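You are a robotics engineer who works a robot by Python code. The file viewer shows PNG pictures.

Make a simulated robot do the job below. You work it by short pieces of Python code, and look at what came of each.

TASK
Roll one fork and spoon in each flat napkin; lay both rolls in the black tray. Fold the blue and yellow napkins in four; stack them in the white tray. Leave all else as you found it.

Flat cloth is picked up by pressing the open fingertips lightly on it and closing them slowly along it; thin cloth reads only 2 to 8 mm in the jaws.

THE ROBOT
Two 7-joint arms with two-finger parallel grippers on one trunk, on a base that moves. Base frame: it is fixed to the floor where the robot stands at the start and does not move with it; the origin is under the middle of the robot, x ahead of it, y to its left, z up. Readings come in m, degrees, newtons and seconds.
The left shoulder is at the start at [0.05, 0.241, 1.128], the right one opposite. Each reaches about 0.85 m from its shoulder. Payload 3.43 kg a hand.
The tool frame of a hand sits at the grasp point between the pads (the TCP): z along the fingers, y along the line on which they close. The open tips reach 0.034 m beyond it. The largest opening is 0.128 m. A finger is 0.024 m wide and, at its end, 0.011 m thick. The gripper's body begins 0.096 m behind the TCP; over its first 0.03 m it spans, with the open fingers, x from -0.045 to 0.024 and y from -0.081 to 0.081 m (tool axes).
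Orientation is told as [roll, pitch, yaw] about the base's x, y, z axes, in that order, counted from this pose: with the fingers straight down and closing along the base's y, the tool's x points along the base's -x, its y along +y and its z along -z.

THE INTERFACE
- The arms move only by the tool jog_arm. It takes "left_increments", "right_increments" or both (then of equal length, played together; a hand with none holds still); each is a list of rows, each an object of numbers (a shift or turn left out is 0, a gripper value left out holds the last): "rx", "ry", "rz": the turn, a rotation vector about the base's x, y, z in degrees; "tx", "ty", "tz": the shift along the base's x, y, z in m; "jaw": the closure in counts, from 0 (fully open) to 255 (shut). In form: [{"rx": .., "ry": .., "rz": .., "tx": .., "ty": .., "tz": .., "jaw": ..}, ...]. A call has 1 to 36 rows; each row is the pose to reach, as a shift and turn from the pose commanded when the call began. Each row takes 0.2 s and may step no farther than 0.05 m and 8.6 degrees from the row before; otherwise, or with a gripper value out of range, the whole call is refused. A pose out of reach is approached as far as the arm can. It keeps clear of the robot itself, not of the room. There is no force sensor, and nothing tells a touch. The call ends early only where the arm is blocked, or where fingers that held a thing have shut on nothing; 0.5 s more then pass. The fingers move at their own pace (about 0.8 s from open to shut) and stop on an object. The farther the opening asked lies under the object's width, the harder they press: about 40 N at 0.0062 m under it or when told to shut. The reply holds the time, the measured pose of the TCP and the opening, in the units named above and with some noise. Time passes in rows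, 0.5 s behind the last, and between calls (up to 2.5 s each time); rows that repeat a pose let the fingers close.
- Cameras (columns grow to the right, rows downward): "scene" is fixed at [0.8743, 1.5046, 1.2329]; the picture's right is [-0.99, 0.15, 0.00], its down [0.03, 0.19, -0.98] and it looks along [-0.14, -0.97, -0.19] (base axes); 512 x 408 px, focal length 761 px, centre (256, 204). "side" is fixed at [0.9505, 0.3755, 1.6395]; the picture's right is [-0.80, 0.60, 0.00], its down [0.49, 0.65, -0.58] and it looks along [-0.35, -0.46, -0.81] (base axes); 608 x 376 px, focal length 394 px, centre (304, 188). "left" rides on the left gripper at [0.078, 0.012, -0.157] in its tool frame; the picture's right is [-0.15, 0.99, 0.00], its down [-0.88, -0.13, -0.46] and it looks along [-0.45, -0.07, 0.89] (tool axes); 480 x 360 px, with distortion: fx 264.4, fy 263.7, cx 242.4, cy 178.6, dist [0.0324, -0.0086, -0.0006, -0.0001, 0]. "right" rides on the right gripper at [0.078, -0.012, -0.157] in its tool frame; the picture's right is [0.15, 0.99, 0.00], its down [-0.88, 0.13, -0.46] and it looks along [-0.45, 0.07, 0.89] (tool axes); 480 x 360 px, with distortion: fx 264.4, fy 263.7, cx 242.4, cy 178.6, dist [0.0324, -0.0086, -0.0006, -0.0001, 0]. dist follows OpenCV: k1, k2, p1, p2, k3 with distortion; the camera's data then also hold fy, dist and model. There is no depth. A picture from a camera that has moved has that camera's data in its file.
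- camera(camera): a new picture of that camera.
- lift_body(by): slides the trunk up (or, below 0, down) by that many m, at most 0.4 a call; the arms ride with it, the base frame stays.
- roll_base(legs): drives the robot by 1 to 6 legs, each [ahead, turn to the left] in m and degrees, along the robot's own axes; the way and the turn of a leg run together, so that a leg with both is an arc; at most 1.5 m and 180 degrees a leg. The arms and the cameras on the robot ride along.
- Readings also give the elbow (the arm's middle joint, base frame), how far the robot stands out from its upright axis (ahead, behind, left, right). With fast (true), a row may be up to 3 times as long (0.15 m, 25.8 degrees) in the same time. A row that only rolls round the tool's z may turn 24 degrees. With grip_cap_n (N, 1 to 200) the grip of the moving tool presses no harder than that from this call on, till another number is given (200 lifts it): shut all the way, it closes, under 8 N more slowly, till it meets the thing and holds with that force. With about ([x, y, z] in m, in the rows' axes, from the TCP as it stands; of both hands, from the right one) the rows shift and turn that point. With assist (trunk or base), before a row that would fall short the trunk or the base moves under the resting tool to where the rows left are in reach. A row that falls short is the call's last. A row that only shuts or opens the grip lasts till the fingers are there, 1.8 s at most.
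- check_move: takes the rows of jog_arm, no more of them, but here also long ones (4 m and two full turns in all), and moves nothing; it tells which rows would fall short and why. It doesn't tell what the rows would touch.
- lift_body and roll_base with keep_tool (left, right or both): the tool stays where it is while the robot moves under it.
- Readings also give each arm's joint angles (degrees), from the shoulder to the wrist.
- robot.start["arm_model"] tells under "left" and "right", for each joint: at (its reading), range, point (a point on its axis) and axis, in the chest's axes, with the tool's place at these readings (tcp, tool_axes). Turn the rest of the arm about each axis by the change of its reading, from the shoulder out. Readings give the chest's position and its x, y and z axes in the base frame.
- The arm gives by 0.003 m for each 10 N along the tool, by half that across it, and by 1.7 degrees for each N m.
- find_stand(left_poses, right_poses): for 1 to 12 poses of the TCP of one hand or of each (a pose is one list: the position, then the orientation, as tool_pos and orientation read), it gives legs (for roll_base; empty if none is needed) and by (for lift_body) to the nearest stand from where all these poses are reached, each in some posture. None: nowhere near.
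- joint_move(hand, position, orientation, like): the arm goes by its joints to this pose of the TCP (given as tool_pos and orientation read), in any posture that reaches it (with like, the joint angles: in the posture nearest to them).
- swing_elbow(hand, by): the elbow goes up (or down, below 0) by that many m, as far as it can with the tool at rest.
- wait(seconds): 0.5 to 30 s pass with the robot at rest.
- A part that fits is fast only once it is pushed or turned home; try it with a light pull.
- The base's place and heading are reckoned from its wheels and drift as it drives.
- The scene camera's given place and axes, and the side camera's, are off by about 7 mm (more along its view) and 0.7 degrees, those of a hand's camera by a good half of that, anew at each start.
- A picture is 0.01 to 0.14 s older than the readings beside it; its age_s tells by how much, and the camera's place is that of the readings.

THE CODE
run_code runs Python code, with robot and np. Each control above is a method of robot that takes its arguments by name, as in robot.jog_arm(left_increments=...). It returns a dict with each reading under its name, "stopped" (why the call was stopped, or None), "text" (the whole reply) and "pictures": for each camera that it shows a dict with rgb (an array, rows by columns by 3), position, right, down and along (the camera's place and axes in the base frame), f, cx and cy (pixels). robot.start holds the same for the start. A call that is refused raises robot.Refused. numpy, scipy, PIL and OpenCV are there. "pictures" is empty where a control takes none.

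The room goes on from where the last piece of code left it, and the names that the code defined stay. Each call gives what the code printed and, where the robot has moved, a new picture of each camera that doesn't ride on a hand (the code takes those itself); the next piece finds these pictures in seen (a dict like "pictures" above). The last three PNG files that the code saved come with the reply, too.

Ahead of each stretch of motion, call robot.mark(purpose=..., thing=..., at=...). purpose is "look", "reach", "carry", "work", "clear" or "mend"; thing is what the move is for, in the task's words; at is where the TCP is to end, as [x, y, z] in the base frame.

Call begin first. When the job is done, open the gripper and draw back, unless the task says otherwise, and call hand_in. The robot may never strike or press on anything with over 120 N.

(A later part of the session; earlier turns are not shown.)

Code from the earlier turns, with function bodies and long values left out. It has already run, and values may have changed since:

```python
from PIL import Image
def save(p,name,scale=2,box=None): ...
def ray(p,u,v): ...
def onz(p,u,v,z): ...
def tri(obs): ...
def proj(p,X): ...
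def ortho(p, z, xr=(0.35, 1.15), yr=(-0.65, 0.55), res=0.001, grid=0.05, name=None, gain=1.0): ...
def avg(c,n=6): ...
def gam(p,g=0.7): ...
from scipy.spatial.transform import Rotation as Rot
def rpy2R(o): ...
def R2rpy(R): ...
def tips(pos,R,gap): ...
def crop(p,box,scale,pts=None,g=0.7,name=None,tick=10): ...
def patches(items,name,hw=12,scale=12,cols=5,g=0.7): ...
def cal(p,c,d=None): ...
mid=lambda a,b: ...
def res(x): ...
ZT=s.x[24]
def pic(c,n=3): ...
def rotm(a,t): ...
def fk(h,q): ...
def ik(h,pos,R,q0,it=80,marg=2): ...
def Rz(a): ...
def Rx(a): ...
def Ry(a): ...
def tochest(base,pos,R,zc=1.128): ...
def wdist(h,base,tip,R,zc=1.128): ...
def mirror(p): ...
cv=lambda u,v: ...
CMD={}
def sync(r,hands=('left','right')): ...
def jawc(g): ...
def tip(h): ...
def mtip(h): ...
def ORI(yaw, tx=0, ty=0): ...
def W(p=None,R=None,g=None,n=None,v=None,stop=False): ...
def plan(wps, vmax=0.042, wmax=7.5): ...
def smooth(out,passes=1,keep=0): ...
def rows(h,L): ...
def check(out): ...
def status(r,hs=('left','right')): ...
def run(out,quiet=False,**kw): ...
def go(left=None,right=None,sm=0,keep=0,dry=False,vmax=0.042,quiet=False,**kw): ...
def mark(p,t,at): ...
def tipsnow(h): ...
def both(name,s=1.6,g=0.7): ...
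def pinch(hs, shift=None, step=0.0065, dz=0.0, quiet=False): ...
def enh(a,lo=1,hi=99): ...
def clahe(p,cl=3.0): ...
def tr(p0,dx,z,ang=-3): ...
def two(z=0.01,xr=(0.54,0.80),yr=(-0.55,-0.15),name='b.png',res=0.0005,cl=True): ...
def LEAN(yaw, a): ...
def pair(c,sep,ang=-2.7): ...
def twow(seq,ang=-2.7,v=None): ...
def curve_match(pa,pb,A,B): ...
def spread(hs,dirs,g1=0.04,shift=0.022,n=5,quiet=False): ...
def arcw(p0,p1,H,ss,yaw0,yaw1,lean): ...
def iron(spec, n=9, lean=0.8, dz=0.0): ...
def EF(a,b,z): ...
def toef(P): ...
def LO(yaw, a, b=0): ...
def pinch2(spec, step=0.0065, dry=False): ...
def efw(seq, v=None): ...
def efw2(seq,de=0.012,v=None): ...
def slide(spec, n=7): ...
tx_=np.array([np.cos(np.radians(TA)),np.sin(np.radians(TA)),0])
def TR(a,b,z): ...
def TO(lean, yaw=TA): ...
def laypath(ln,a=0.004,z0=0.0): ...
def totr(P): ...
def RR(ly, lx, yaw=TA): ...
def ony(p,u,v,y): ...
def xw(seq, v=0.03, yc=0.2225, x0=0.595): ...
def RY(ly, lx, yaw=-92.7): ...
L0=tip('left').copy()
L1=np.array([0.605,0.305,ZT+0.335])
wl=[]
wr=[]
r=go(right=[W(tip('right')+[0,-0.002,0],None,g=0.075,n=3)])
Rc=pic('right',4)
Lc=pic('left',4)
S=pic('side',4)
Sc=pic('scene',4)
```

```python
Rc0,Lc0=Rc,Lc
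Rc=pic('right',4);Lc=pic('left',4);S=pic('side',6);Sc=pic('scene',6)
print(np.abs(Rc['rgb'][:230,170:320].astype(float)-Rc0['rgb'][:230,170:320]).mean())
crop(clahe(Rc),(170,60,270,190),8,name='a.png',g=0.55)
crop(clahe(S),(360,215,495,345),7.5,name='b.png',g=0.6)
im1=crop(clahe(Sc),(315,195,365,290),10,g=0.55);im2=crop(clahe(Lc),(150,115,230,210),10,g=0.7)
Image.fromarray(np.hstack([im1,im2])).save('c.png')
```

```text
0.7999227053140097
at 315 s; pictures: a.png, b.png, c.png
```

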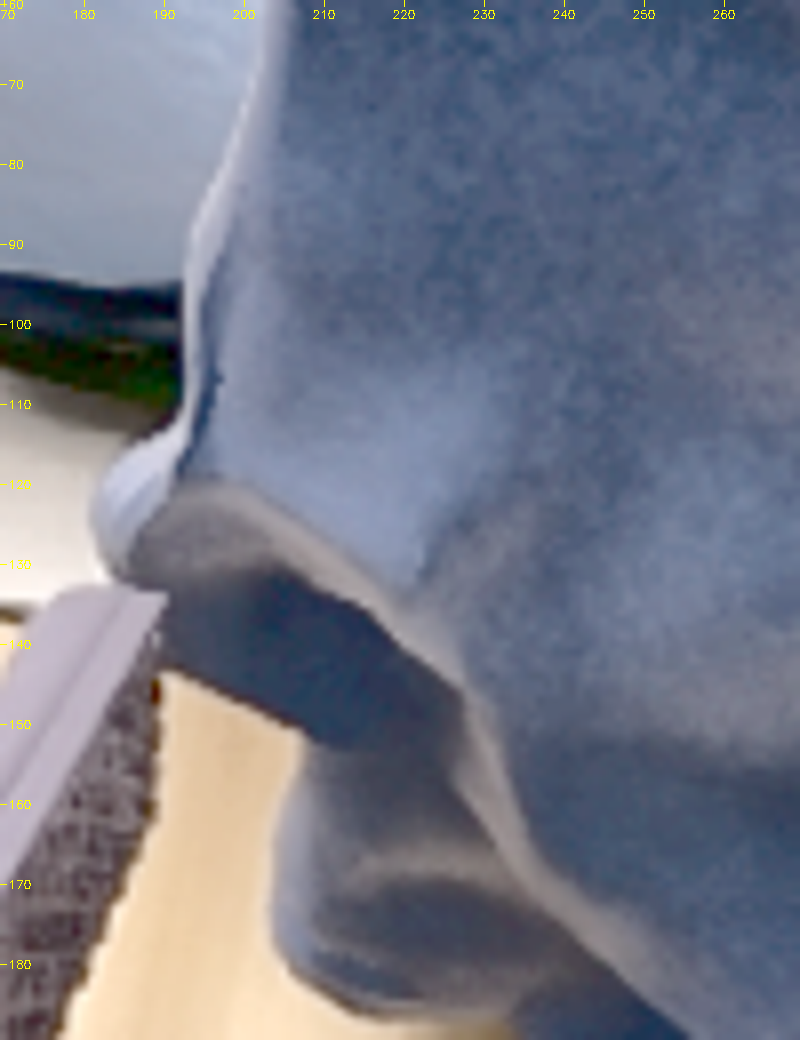

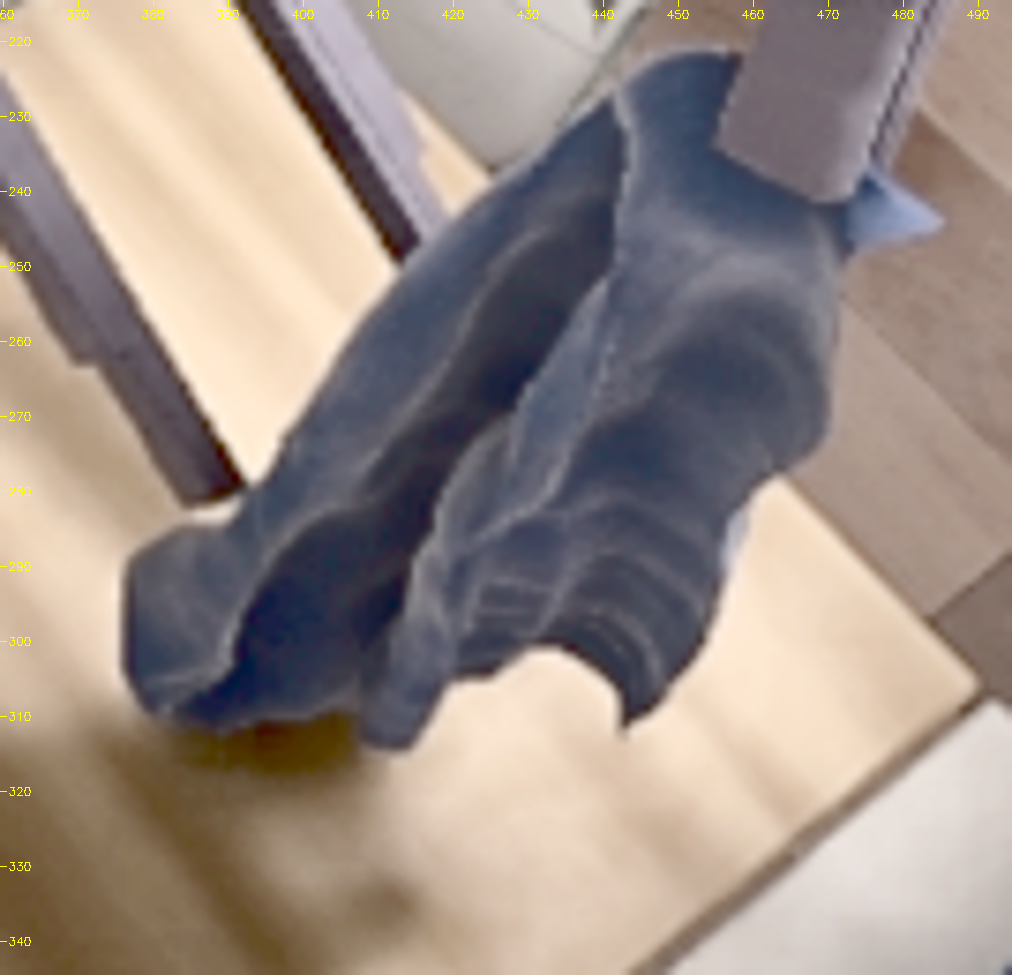

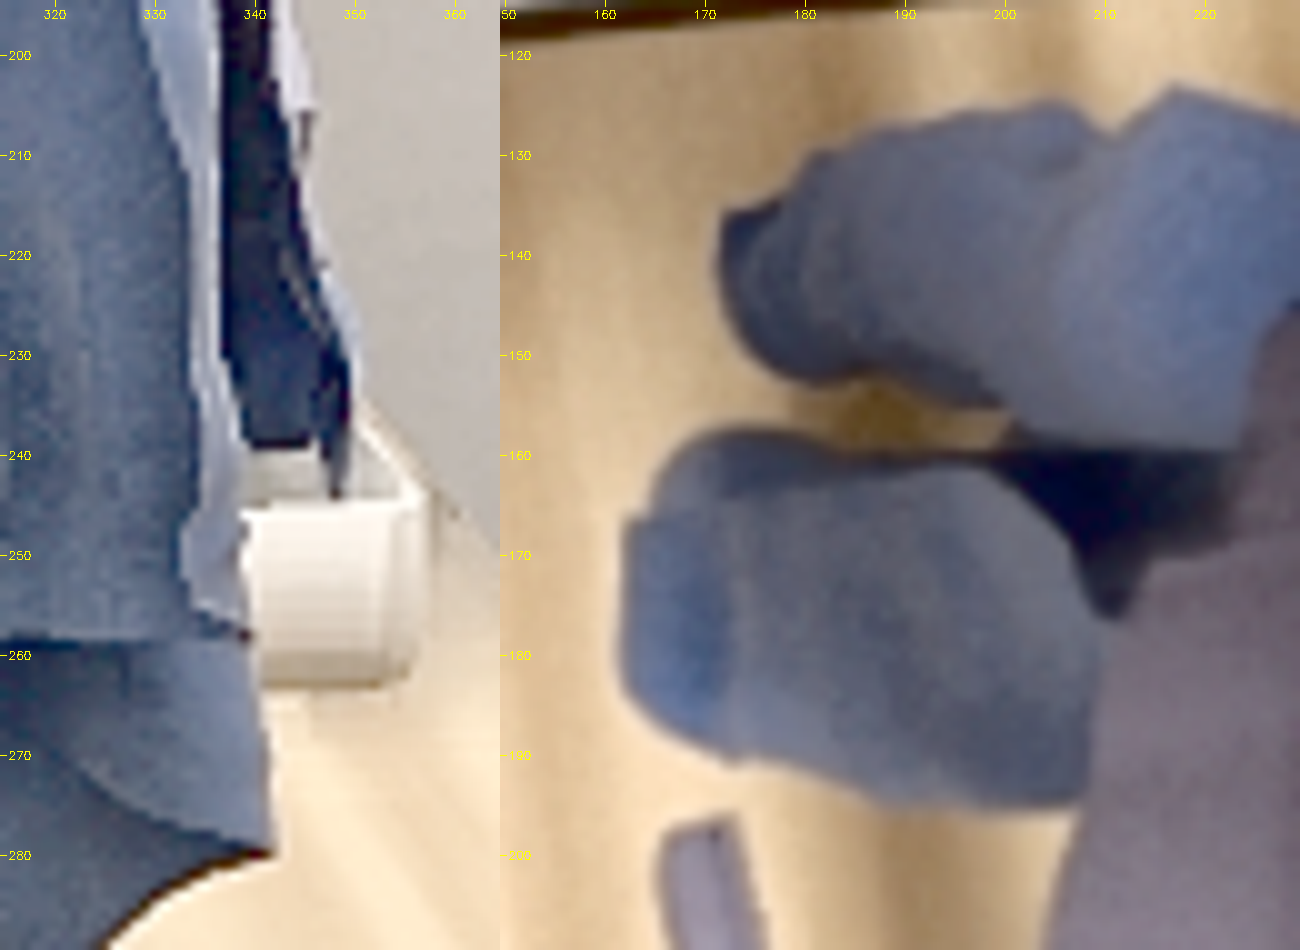

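```python
def T(*o):
    X,er=tri(list(o));return np.round(X-[0,0,ZT],4),er
print('B1',T((Sc,348,244.5),(Lc,162,166.5)))
print('B2',T((Sc,348,244.5),(Lc,166,160)))
print('B3',T((Sc,348,244.5),(Rc,187,140)))
print('bend',T((Sc,350,231),(Lc,162,181),(Rc,181,123)))
print('bend2',T((Lc,172.5,191),(Rc,193,112)))
print('C',T((Sc,339.5,258.3),(S,443,313)), 'low',T((Sc,342,280),(Rc,207,178)))
print('D?',T((Sc,317,295),(Rc,252,225)))
print('tips',tip('right')-[0,0,ZT],tip('left')-[0,0,ZT])
for uv in [(203,131),(215,136),(226,147),(236,168),(260,192)]:
    print(uv,[np.round(ony(Rc,*uv,y)-[0,0,ZT],3) for y in (0.262,0.275)])
```

```text
B1 (array([0.5665, 0.2999, 0.103 ]), [0.002, 0.002])
B2 (array([0.5716, 0.3092, 0.1059]), [0.0006, 0.0006])
B3 (array([0.5615, 0.2827, 0.0996]), [0.0027, 0.0027])
bend (array([0.5576, 0.2799, 0.1219]), [0.0025, 0.0006, 0.0028])
bend2 (array([0.5665, 0.2658, 0.1466]), [0.0001, 0.0001])
C (array([0.5953, 0.3446, 0.0921]), [0.0015, 0.0015]) low (array([0.5772, 0.29  , 0.0391]), [0.0015, 0.0015])
D? (array([0.6234, 0.2559, 0.0053]), [0.0117, 0.0117])
tips [0.605  0.2507 0.1254] [0.605 0.305 0.335]
(203, 131) [array([0.575, 0.262, 0.133]), array([0.574, 0.275, 0.121])]
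(215, 136) [array([0.584, 0.262, 0.129]), array([0.584, 0.275, 0.117])]
(226, 147) [array([0.594, 0.262, 0.118]), array([0.594, 0.275, 0.105])]
(236, 168) [array([0.605, 0.262, 0.093]), array([0.607, 0.275, 0.078])]
(260, 192) [array([0.634, 0.262, 0.06 ]), array([0.638, 0.275, 0.042])]
at 315 s; pictures: none, as the robot has not moved
```

```python
RL0=CMD['left']['R'].copy();RL1=Rz(40)@RL0
pr=np.array([0.592,0.232,ZT+0.122])
wl=[W(L1,RL1,n=10)];wr=[W(pr,RY(79,0),g=0.066,n=10)]
r=go(left=wl,right=wr,dry=True);print(r['text'][:400])
if 'every row' not in r['text']:
    RL1=RY(10,26,-52.7);wl=[W(L1,RL1,n=10)];r=go(left=wl,right=wr,dry=True);print(r['text'][:400])
assert 'every row' in r['text']
mark('mend','blue napkin',pr-RY(79,0)[:,2]*0.034)
r=go(left=wl,right=wr)
```

```text
check (10 rows): every row is in reach
every row is in reach
  left tip [0.6049 0.3047 1.1544] err mm [-0.1 -0.2 -0.1] deg 0.2 gap 0.0018 q [148.6, 36.1, -114.2, 103.2, 108.7, -111.4, -6.7] elb [0.362, 0.38, 1.344]
  right tip [0.5919 0.2317 0.941 ] err mm [-0.2 -0.3 -0.4] deg 0.1 gap 0.0672 q [57.3, 21.0, -82.3, 112.1, -150.4, 20.5, 30.4] elb [0.6, -0.332, 0.968]
  t 317.0 chest [0.2443, -0.0566, 1.1255] base [0.2453, -0.0579, 10.1] stopped None
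at 317 s; pictures: scene, side
```

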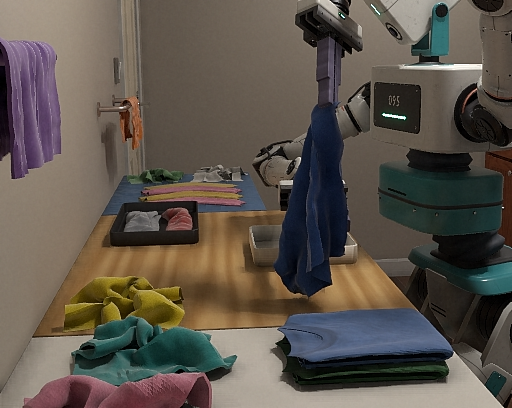

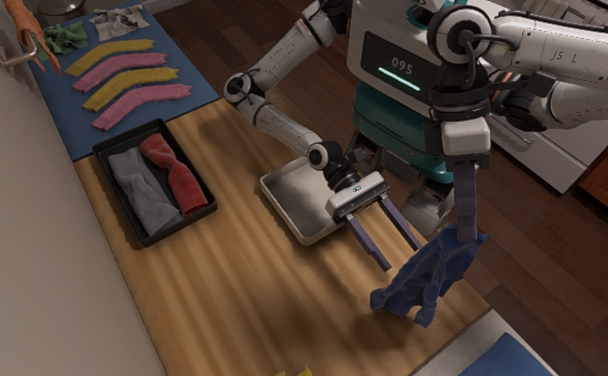

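```python
Rc=pic('right',4);Lc=pic('left',4);S=pic('side',6);Sc=pic('scene',6)
crop(clahe(Rc),(160,20,340,240),4.6,name='a.png',g=0.55)
crop(clahe(S),(360,200,495,345),7,name='b.png',g=0.6)
im1=crop(clahe(Sc),(280,175,365,305),7,g=0.55);im2=crop(clahe(Lc),(140,100,280,230),7,g=0.7)
Image.fromarray(np.hstack([im1,im2])).save('c.png')
```

```text
at 317 s; pictures: a.png, b.png, c.png
```

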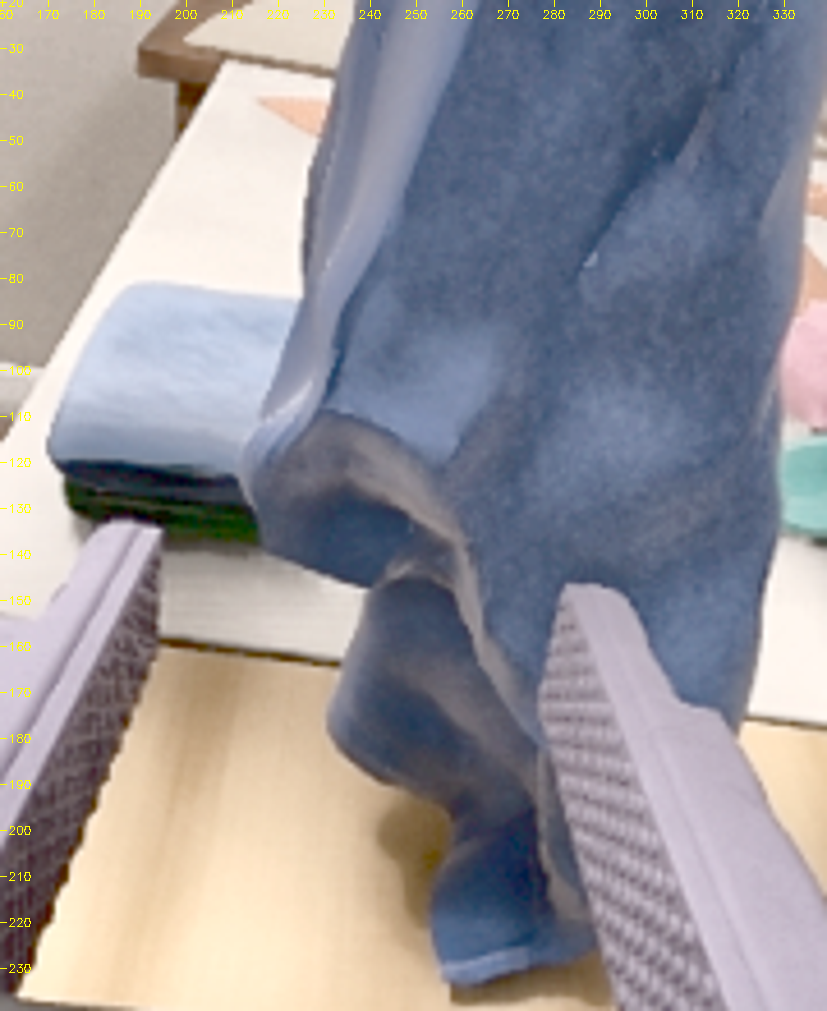

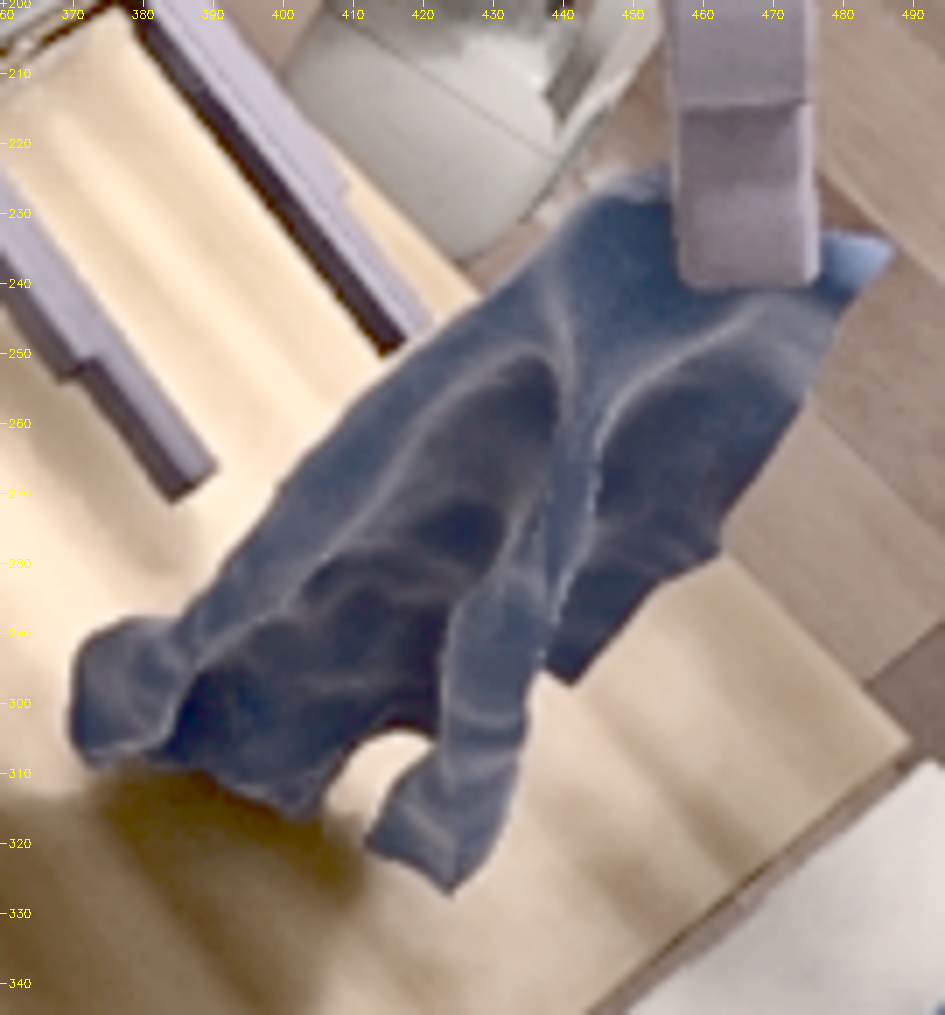

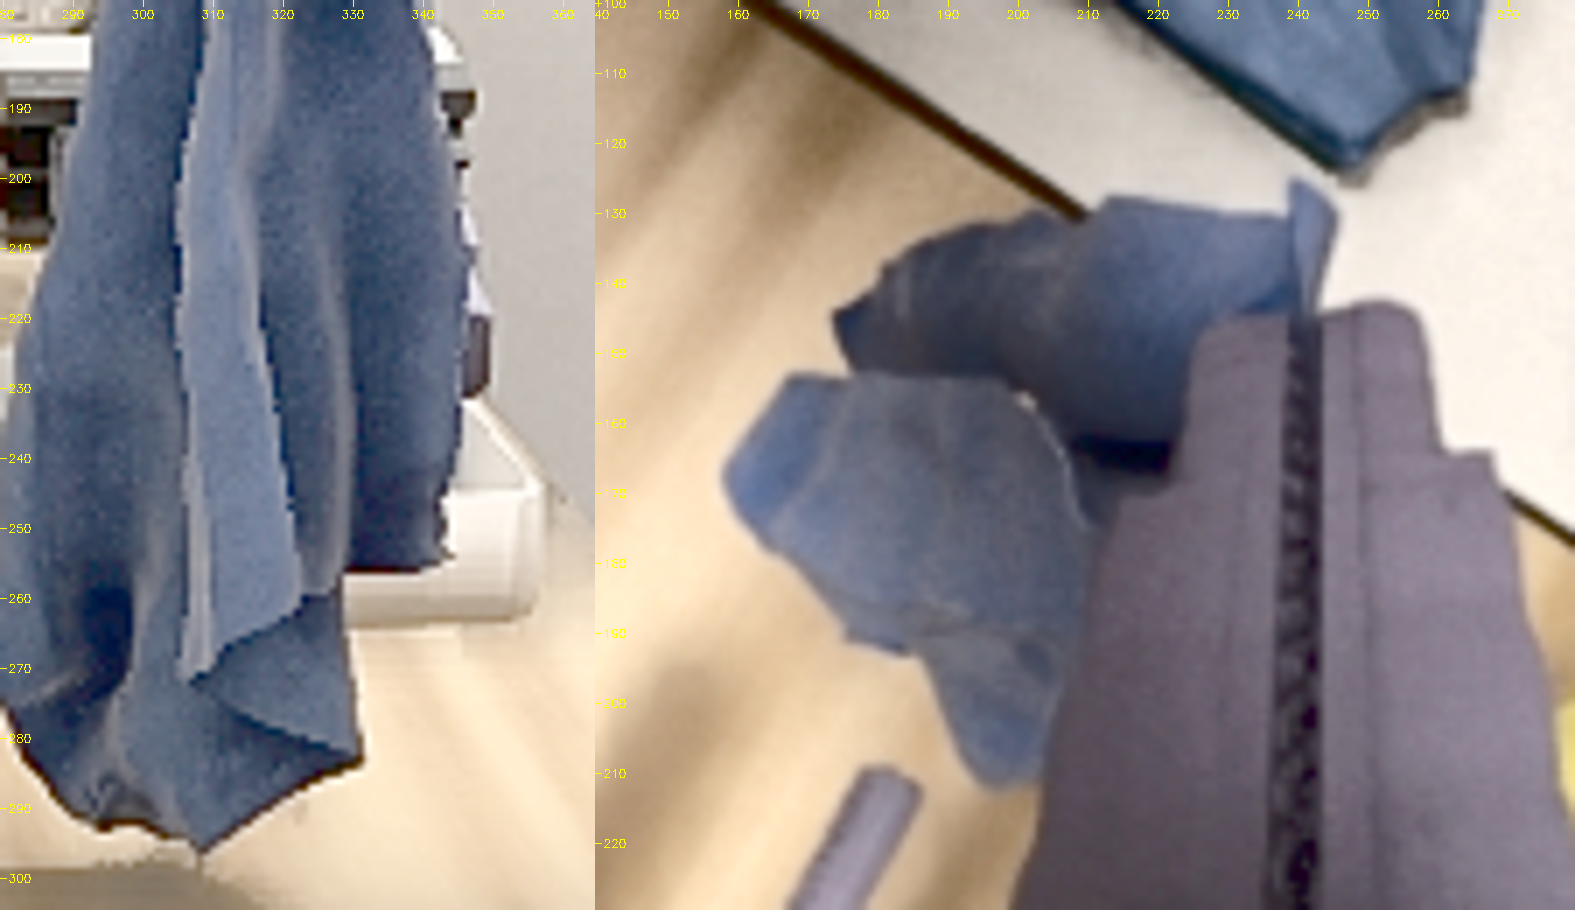

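```python
Rc0=Rc;Rc=pic('right',4);Lc=pic('left',4);S=pic('side',4);Sc=pic('scene',4)
print('moved',np.abs(Rc['rgb'][:230,190:330].astype(float)-Rc0['rgb'][:230,190:330]).mean())
print('bump',T((Lc,158,168),(Rc,212.5,119)))
print('apex',T((Lc,166,178),(Rc,230,108)),T((Lc,169,174),(Rc,230,108)))
print('B',T((Lc,167.5,153),(Rc,217,139)),T((Lc,167.5,153),(Rc,213,125)))
print('Cwing',T((Lc,174,144.5),(Rc,217,139)))
print('wing',T((Lc,176,190),(Rc,258,118)),T((Lc,186,193),(Rc,258,118)),T((Lc,176,190),(Rc,252,100)))
def epi(p,uv,q,zs): 
    o,d=ray(p,*uv);return [(z,np.round(proj(q,o+d*(ZT+z-o[2])/d[2])[0],0).tolist()) for z in zs]
for uv in [(158,168),(166,178),(167.5,153),(176,190),(174,144.5)]:
    print(uv,epi(Lc,uv,Rc,(0.09,0.11,0.13,0.15)),np.round(onz(Lc,*uv,ZT+0.12),3))
crop(clahe(Rc),(190,60,300,190),7.5,name='a.png',g=0.55);
```

```text
moved 0.9039233954451346
bump (array([0.5685, 0.2708, 0.1278]), [0.0014, 0.0014])
apex (array([0.5825, 0.263 , 0.1435]), [0.0018, 0.0018]) (array([0.5833, 0.2699, 0.1405]), [0.0024, 0.0024])
B (array([0.574 , 0.2994, 0.0918]), [0.0011, 0.0011]) (array([0.5705, 0.2978, 0.1083]), [0.003, 0.003])
Cwing (array([0.5759, 0.3174, 0.0815]), [0.0029, 0.0029])
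wing (array([0.6041, 0.254 , 0.142 ]), [0.0006, 0.0006]) (array([0.6115, 0.2566, 0.1422]), [0.0077, 0.0077]) (array([0.5991, 0.2544, 0.1562]), [0.0029, 0.0029])
(158, 168) [(0.09, [216.0, 155.0]), (0.11, [216.0, 137.0]), (0.13, [216.0, 117.0]), (0.15, [216.0, 94.0])] [0.571 0.271 0.939]
(166, 178) [(0.09, [235.0, 162.0]), (0.11, [235.0, 144.0]), (0.13, [235.0, 123.0]), (0.15, [235.0, 100.0])] [0.587 0.263 0.939]
(167.5, 153) [(0.09, [219.0, 141.0]), (0.11, [219.0, 124.0]), (0.13, [219.0, 105.0]), (0.15, [219.0, 84.0])] [0.572 0.297 0.939]
(176, 190) [(0.09, [259.0, 171.0]), (0.11, [259.0, 153.0]), (0.13, [259.0, 132.0]), (0.15, [260.0, 108.0])] [0.609 0.253 0.939]
(174, 144.5) [(0.09, [222.0, 133.0]), (0.11, [222.0, 117.0]), (0.13, [222.0, 99.0]), (0.15, [222.0, 79.0])] [0.575 0.313 0.939]
at 317 s; pictures: a.png
```

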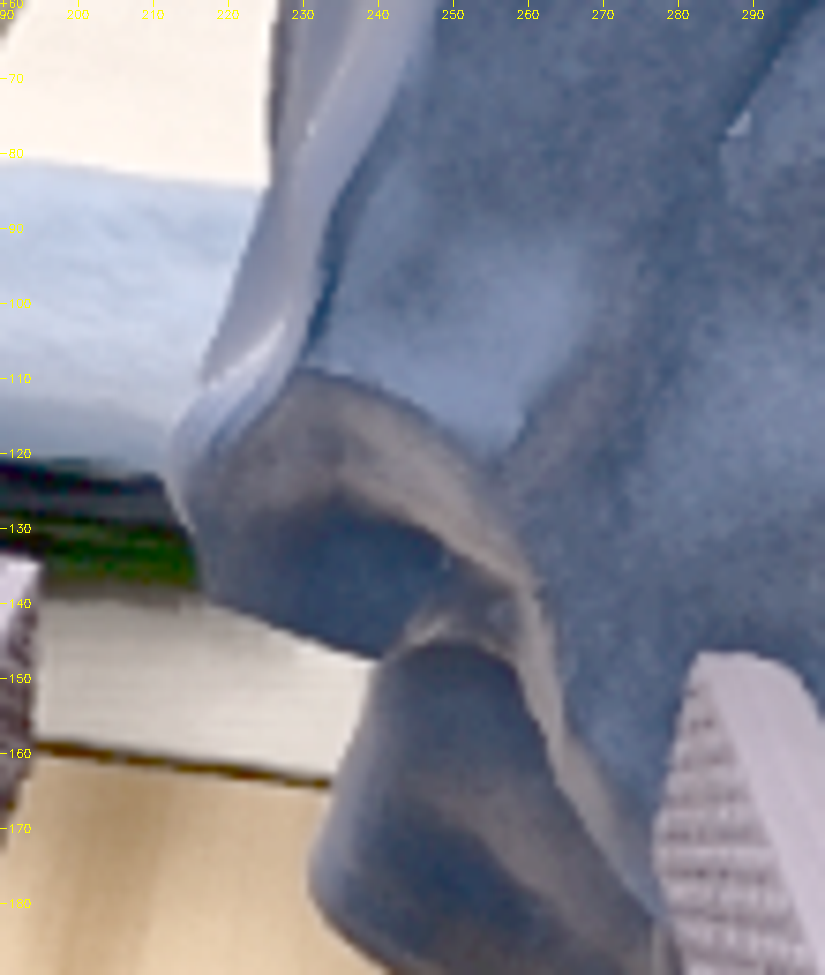

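```python
def PH(ang,ly=79):
    # fingers nearly level, pointing at compass angle ang (deg from +x), camera on top
    return Rz(ang-87.3)@RY(ly,0)
from scipy.spatial.transform import Slerp
RL2=RY(10,28);sl=Slerp([0,1],Rot.from_matrix([CMD['left']['R'],RL2]))
pts=[([0.65,0.297],0.2,75),([0.705,0.268],0.45,55),([0.755,0.215],0.75,32),([0.78,0.168],1,14)]
wl=[];wr=[]
for (x,y),s,an in pts:
    wl.append(W([x,y,ZT+0.335+0.012*s],sl(s).as_matrix(),v=0.022))
    u=np.array([np.cos(np.radians(an)),np.sin(np.radians(an))]);c=np.array([x-0.033,y-0.025])-u*0.05
    wr.append(W([c[0],c[1],ZT+0.122+0.02*s],PH(an),g=0.066-0.016*s,v=0.03))
r=go(left=wl,right=wr,dry=True);print(r['text'][:500]);print(wr[-1]['p'])
if 'every row' in r['text']:
    mark('mend','blue napkin',wr[-1]['p']-wr[-1]['R'][:,2]*0.034)
    r=go(left=wl,right=wr,sm=1)
```

```text
check (13 rows): right hand would fall short: row 5, 6, 7, 8, 9, 10, 11, 12, 13 (row 5: the arm would meet the robot's body; short by 0.012 m and 7.0 degrees; another posture of the arm reaches the last pose; with assist the robot looks for a place from which the rows are in reach)
right hand would fall short: row 5, 6, 7, 8, 9, 10, 11, 12, 13 (row 5: the arm would meet the robot's body; short by 0.012 m and 7.0 degrees; another posture of the arm reaches the last pose; with assist the robot looks for a place from which the rows are in reach)
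[np.float64(0.6984852136862002), np.float64(0.13090390522001663), np.float64(0.9614483226617473)]
at 317 s; pictures: scene, side
```

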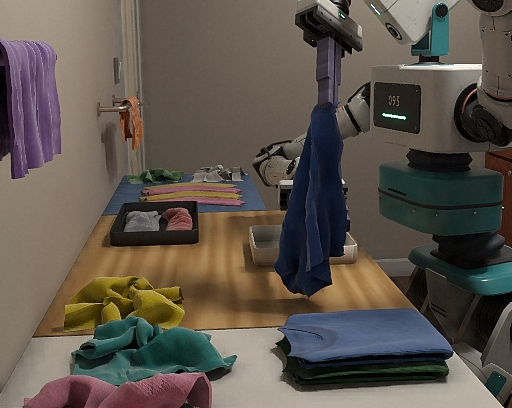

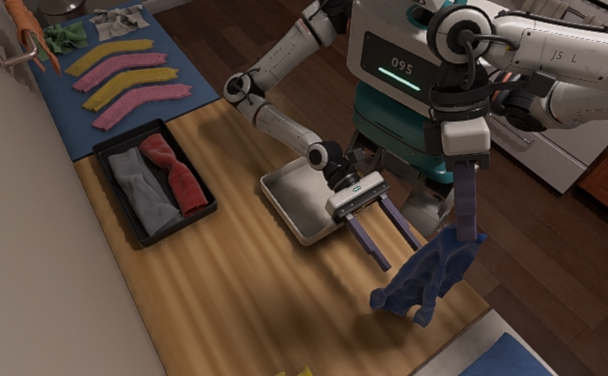

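```python
ims=[]
for k in range(4):
    robot.wait(seconds=0.7)
    a=pic('left',1);b=pic('right',1)
    ims.append(np.vstack([crop(a,(130,90,290,250),2.4,g=0.6,tick=20),crop(b,(170,70,330,230),2.4,g=0.5,tick=20)]))
Image.fromarray(np.hstack(ims)).save('a.png')
```

```text
at 320 s; pictures: scene, side, a.png
```

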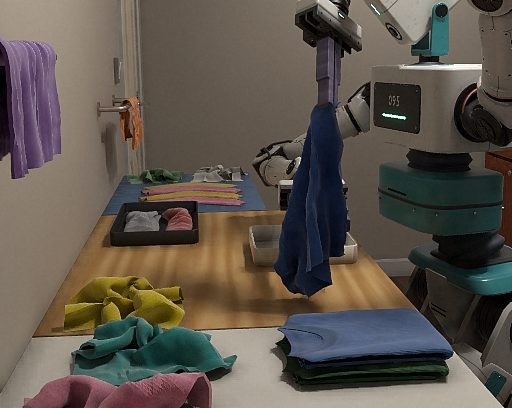

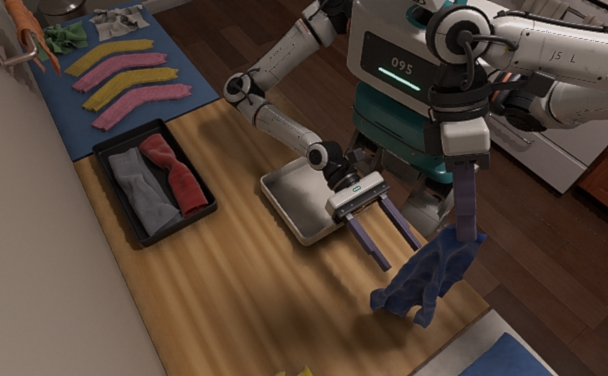

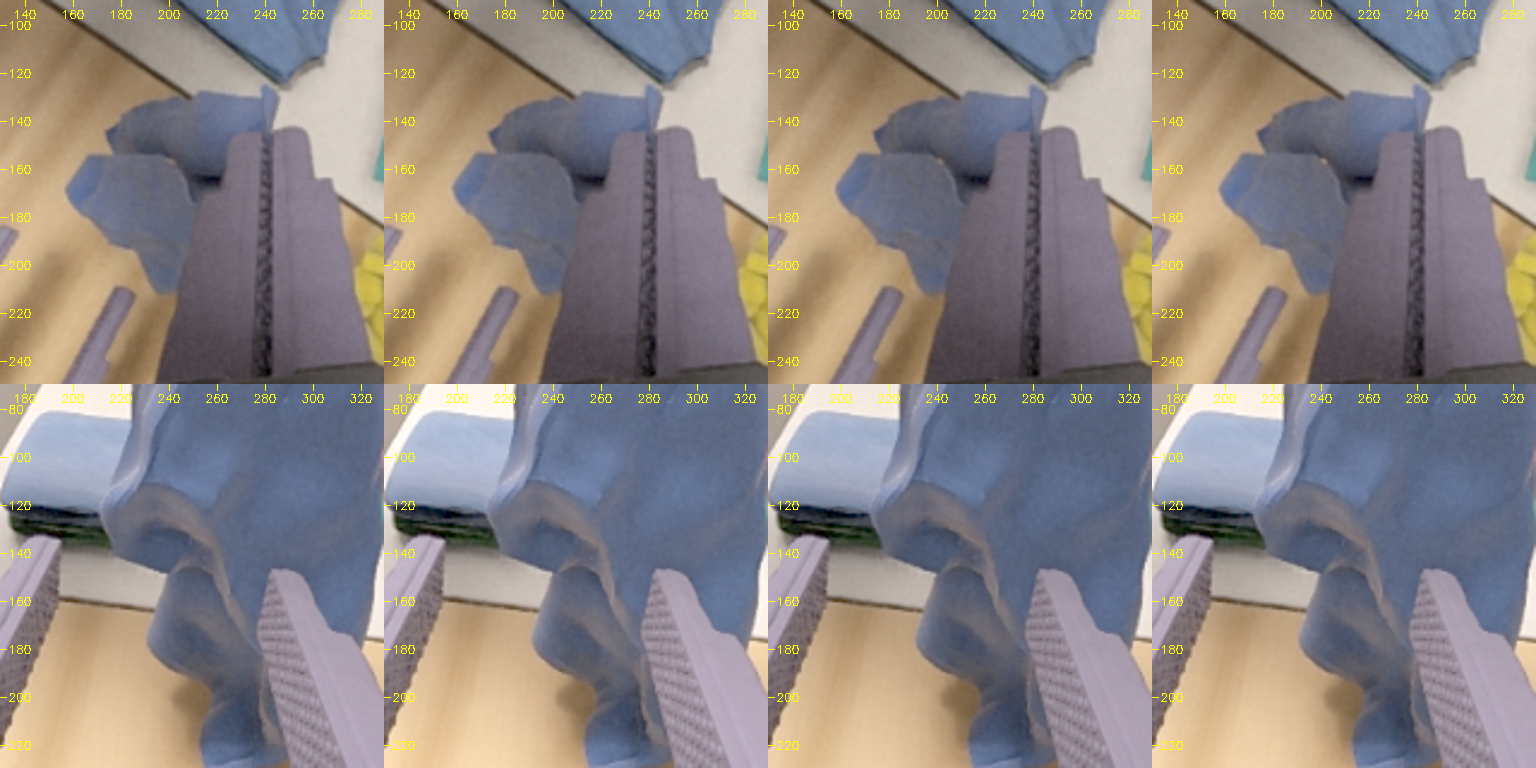

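```python
L2=np.array([0.615,0.305,ZT+0.362])
for nm,R_ in [('rigid90',Rz(90)@RL0),('rigid80',Rz(80)@RL0),('lean',RY(20,18,-3)),('lean2',RY(15,25,-3))]:
    r=go(left=[W(L2,R_,n=10)],right=[W([0.60,0.205,ZT+0.145],RY(72,0),g=0.045,n=10)],dry=True);print(nm,r['text'][:330])
```

```text
check (10 rows): every row is in reach
rigid90 every row is in reach
check (10 rows): every row is in reach
rigid80 every row is in reach
check (10 rows): every row is in reach
lean every row is in reach
check (10 rows): every row is in reach
lean2 every row is in reach
at 320 s; pictures: scene, side
```

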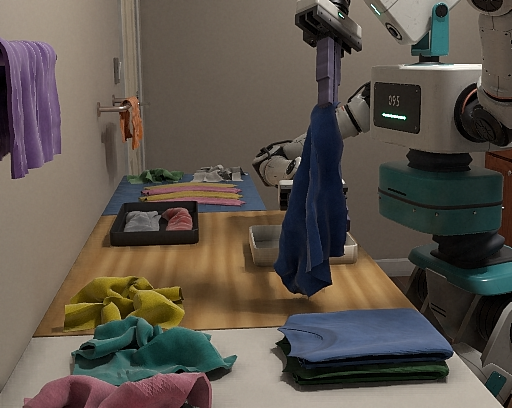

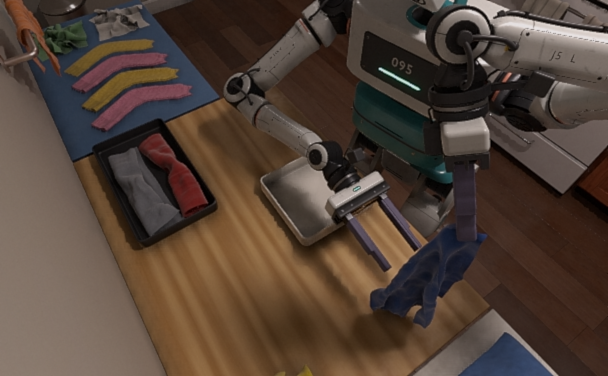

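```python
R_=Rz(90)@RL0
mark('mend','blue napkin',L2-R_[:,2]*0.034)
r=go(left=[W(L2,R_,n=11)],right=[W([0.615,0.205,ZT+0.145],RY(72,0),g=0.045,n=11)])
robot.wait(seconds=2.0)
```

```text
left tip [0.6149 0.3045 1.1803] err mm [-0.2 -0.5 -1.1] deg 0.2 gap 0.0018 q [150.3, 10.2, -146.1, 67.8, 134.6, -115.5, 12.2] elb [0.407, 0.262, 1.384]
  right tip [0.6151 0.2046 0.9644] err mm [ 0.1 -0.4 -0.2] deg 0.1 gap 0.0462 q [70.9, 25.7, -85.3, 115.0, -133.9, 24.4, 27.9] elb [0.625, -0.351, 1.033]
  t 323.0 chest [0.2444, -0.0567, 1.1259] base [0.2453, -0.0579, 10.1] stopped None
at 325 s; pictures: scene, side
```

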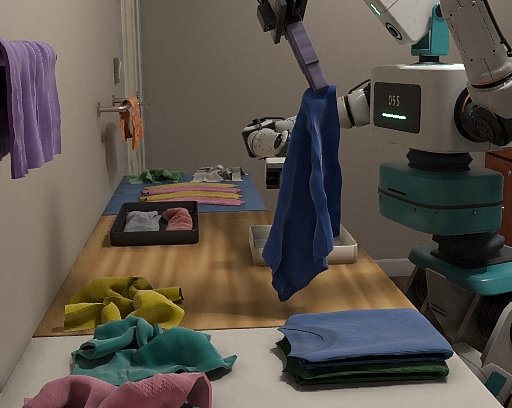

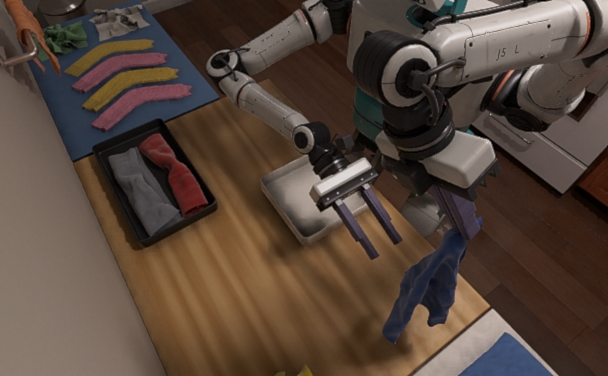

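```python
def look4():
    global Rc,Lc,S,Sc
    Rc=pic('right',4);Lc=pic('left',4);S=pic('side',6);Sc=pic('scene',6)
look4()
crop(clahe(Rc),(160,20,340,240),4.6,name='a.png',g=0.55)
crop(clahe(S),(360,200,495,345),7,name='b.png',g=0.6)
im1=crop(clahe(Sc),(275,165,360,295),7,g=0.55);im2=crop(clahe(Lc),(140,100,280,230),7,g=0.7)
Image.fromarray(np.hstack([im1,im2])).save('c.png')
```

```text
at 325 s; pictures: a.png, b.png, c.png
```

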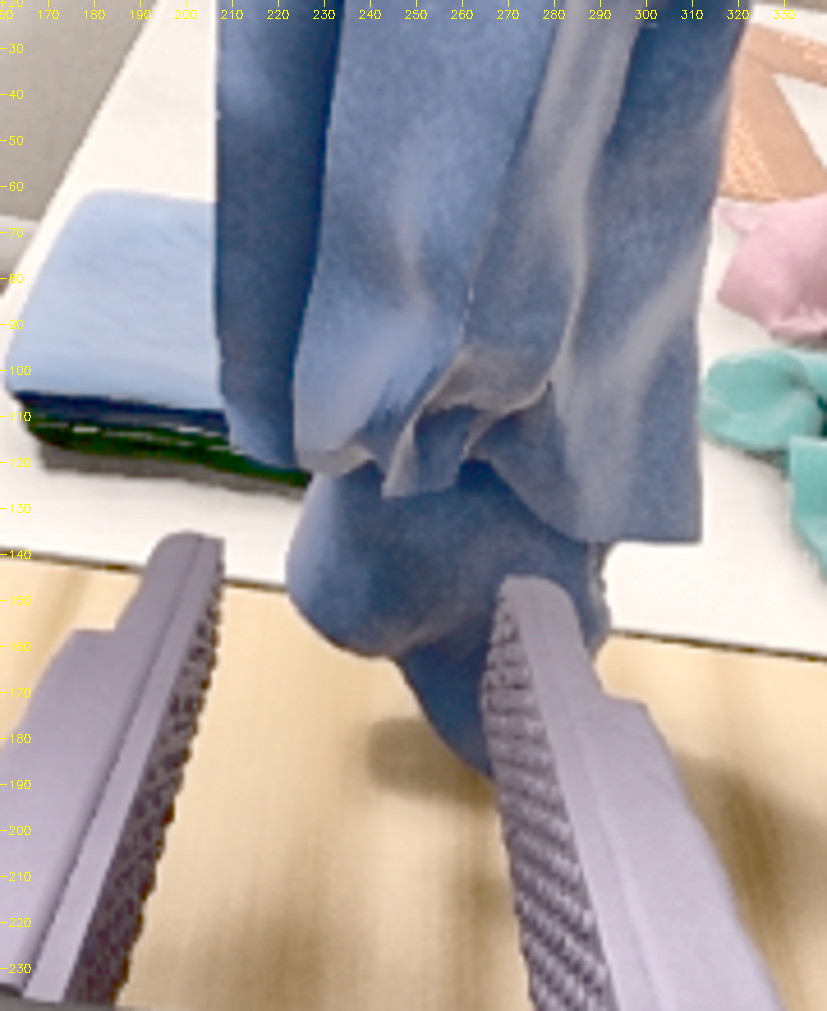

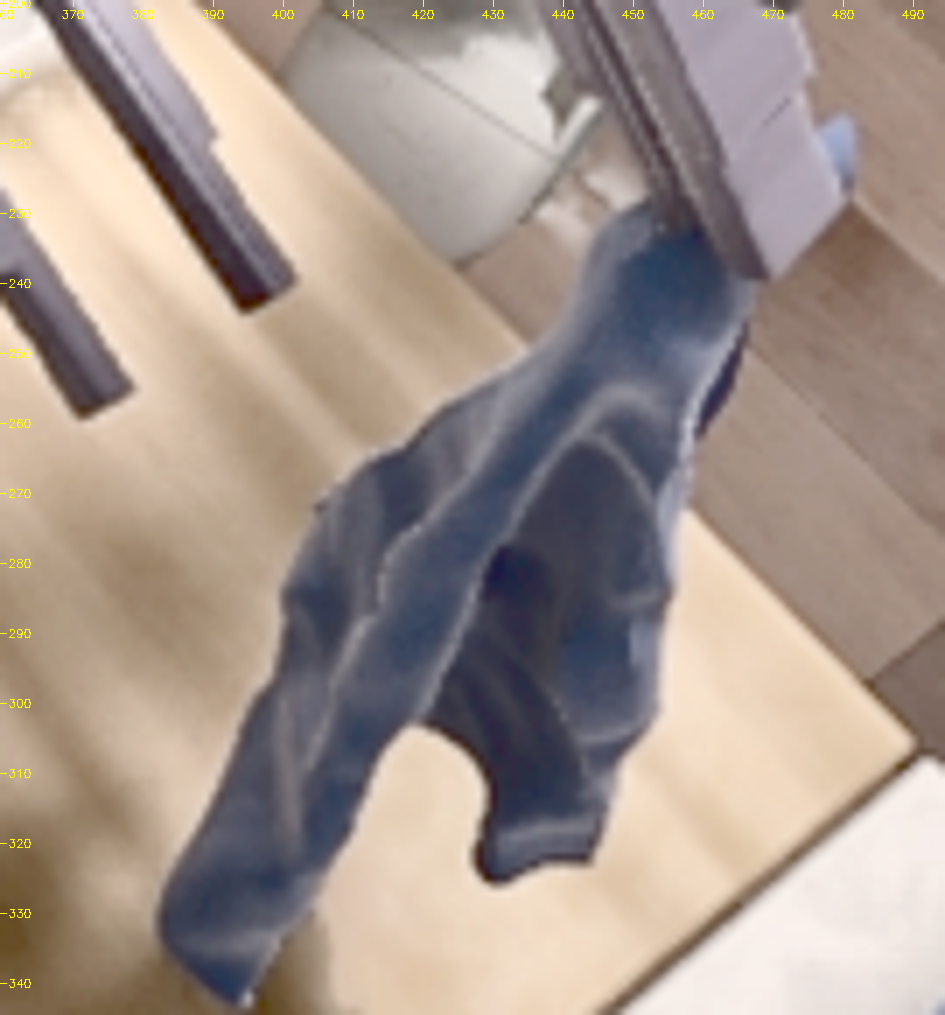

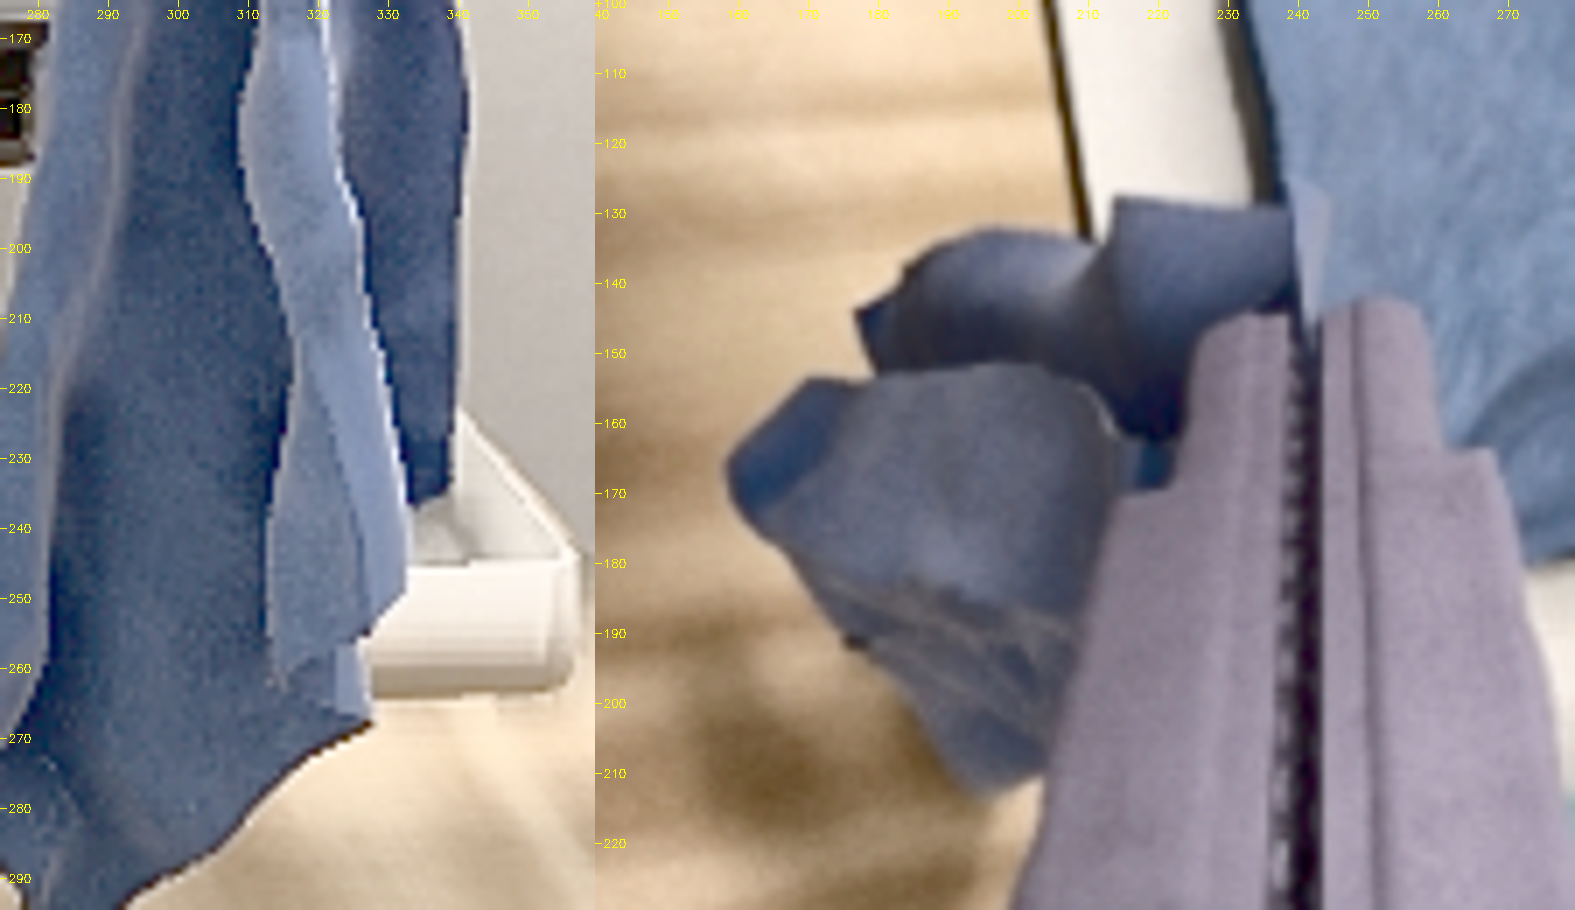

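```python
for uv in [(158.5,166),(165,176),(170,153.5),(176,191),(176.5,144.5),(180,153),(194,213),(195,132.5)]:
    print(uv,epi(Lc,uv,Rc,(0.11,0.13,0.15,0.17,0.19)),np.round(onz(Lc,*uv,ZT+0.15)-[0,0,ZT],3))
print('B',T((Lc,170,153.5),(Rc,224,120)))
print('bump',T((Lc,158.5,166),(Rc,246,108)))
print('apex',T((Lc,165,176),(Rc,261,95)))
print('w',T((Lc,176,191),(Rc,280,103),(S,404.5,272)))
print('flute',T((Lc,176.5,144.5),(Rc,210,115),(Sc,339.5,234)))
im=crop(clahe(Rc),(195,40,315,150),9,g=0.55,name='a.png')
```

```text
(158.5, 166) [(0.11, [239.0, 142.0]), (0.13, [241.0, 127.0]), (0.15, [243.0, 109.0]), (0.17, [245.0, 90.0]), (0.19, [248.0, 67.0])] [0.616 0.259 0.15 ]
(165, 176) [(0.11, [256.0, 140.0]), (0.13, [258.0, 125.0]), (0.15, [260.0, 108.0]), (0.17, [263.0, 89.0]), (0.19, [266.0, 67.0])] [0.633 0.265 0.15 ]
(170, 153.5) [(0.11, [224.0, 128.0]), (0.13, [226.0, 113.0]), (0.15, [228.0, 97.0]), (0.17, [230.0, 77.0]), (0.19, [232.0, 56.0])] [0.602 0.279 0.15 ]
(176, 191) [(0.11, [280.0, 137.0]), (0.13, [283.0, 122.0]), (0.15, [285.0, 106.0]), (0.17, [288.0, 87.0]), (0.19, [292.0, 66.0])] [0.658 0.275 0.15 ]
(176.5, 144.5) [(0.11, [213.0, 120.0]), (0.13, [215.0, 105.0]), (0.15, [217.0, 89.0]), (0.17, [218.0, 70.0]), (0.19, [221.0, 49.0])] [0.591 0.291 0.15 ]
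(180, 153) [(0.11, [227.0, 120.0]), (0.13, [228.0, 106.0]), (0.15, [230.0, 90.0]), (0.17, [232.0, 71.0]), (0.19, [234.0, 50.0])] [0.604 0.294 0.15 ]
(194, 213) [(0.11, [316.0, 130.0]), (0.13, [318.0, 117.0]), (0.15, [321.0, 101.0]), (0.17, [325.0, 84.0]), (0.19, [328.0, 63.0])] [0.699 0.294 0.15 ]
(195, 132.5) [(0.11, [204.0, 102.0]), (0.13, [205.0, 89.0]), (0.15, [206.0, 73.0]), (0.17, [208.0, 56.0]), (0.19, [210.0, 35.0])] [0.578 0.322 0.15 ]
B (array([0.6016, 0.2832, 0.121 ]), [0.0005, 0.0005])
bump (array([0.6177, 0.259 , 0.1521]), [0.0013, 0.0013])
apex (array([0.6312, 0.2635, 0.164 ]), [0.0004, 0.0004])
w (array([0.6464, 0.2638, 0.1695]), [0.0126, 0.0098, 0.0127])
flute (array([0.5861, 0.2959, 0.1194]), [0.004, 0.0021, 0.0042])
at 325 s; pictures: a.png
```

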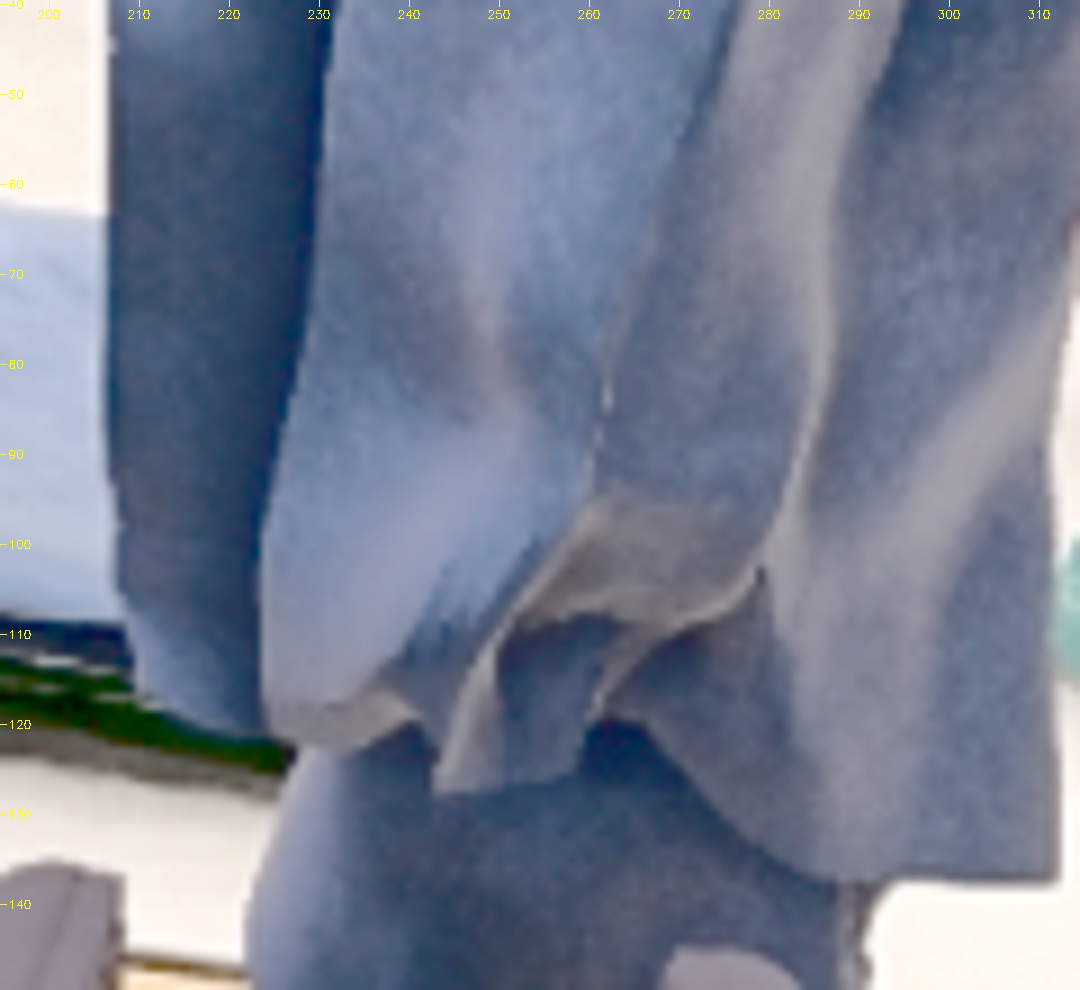

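```python
Rg=RY(75,0);g1=np.array([0.6275,0.292,ZT+0.157])
w=[W([0.626,0.24,ZT+0.163],Rg,g=0.062,n=3),W(g1,Rg,g=0.062,n=4)]
r=go(right=w,dry=True);assert 'every row' in r['text'],r['text']
mark('mend','blue napkin',g1-Rg[:,2]*0.034)
r=go(right=w)
Rc=pic('right',2);Lc=pic('left',2)
Image.fromarray(np.hstack([crop(clahe(Rc),(160,60,340,240),4.5,g=0.55),crop(clahe(Lc),(125,90,260,225),6,g=0.7)])).save('a.png')
```

```text
check (7 rows): every row is in reach
  right tip [0.6275 0.2919 0.9762] err mm [-0.1 -0.1 -0.3] deg 0.2 gap 0.0624 q [71.2, 10.3, -84.6, 98.5, -134.7, 21.7, 27.1] elb [0.631, -0.268, 1.029]
  t 326.9 chest [0.2444, -0.0566, 1.1264] base [0.2453, -0.0579, 10.1] stopped None
at 328 s; pictures: scene, side, a.png
```

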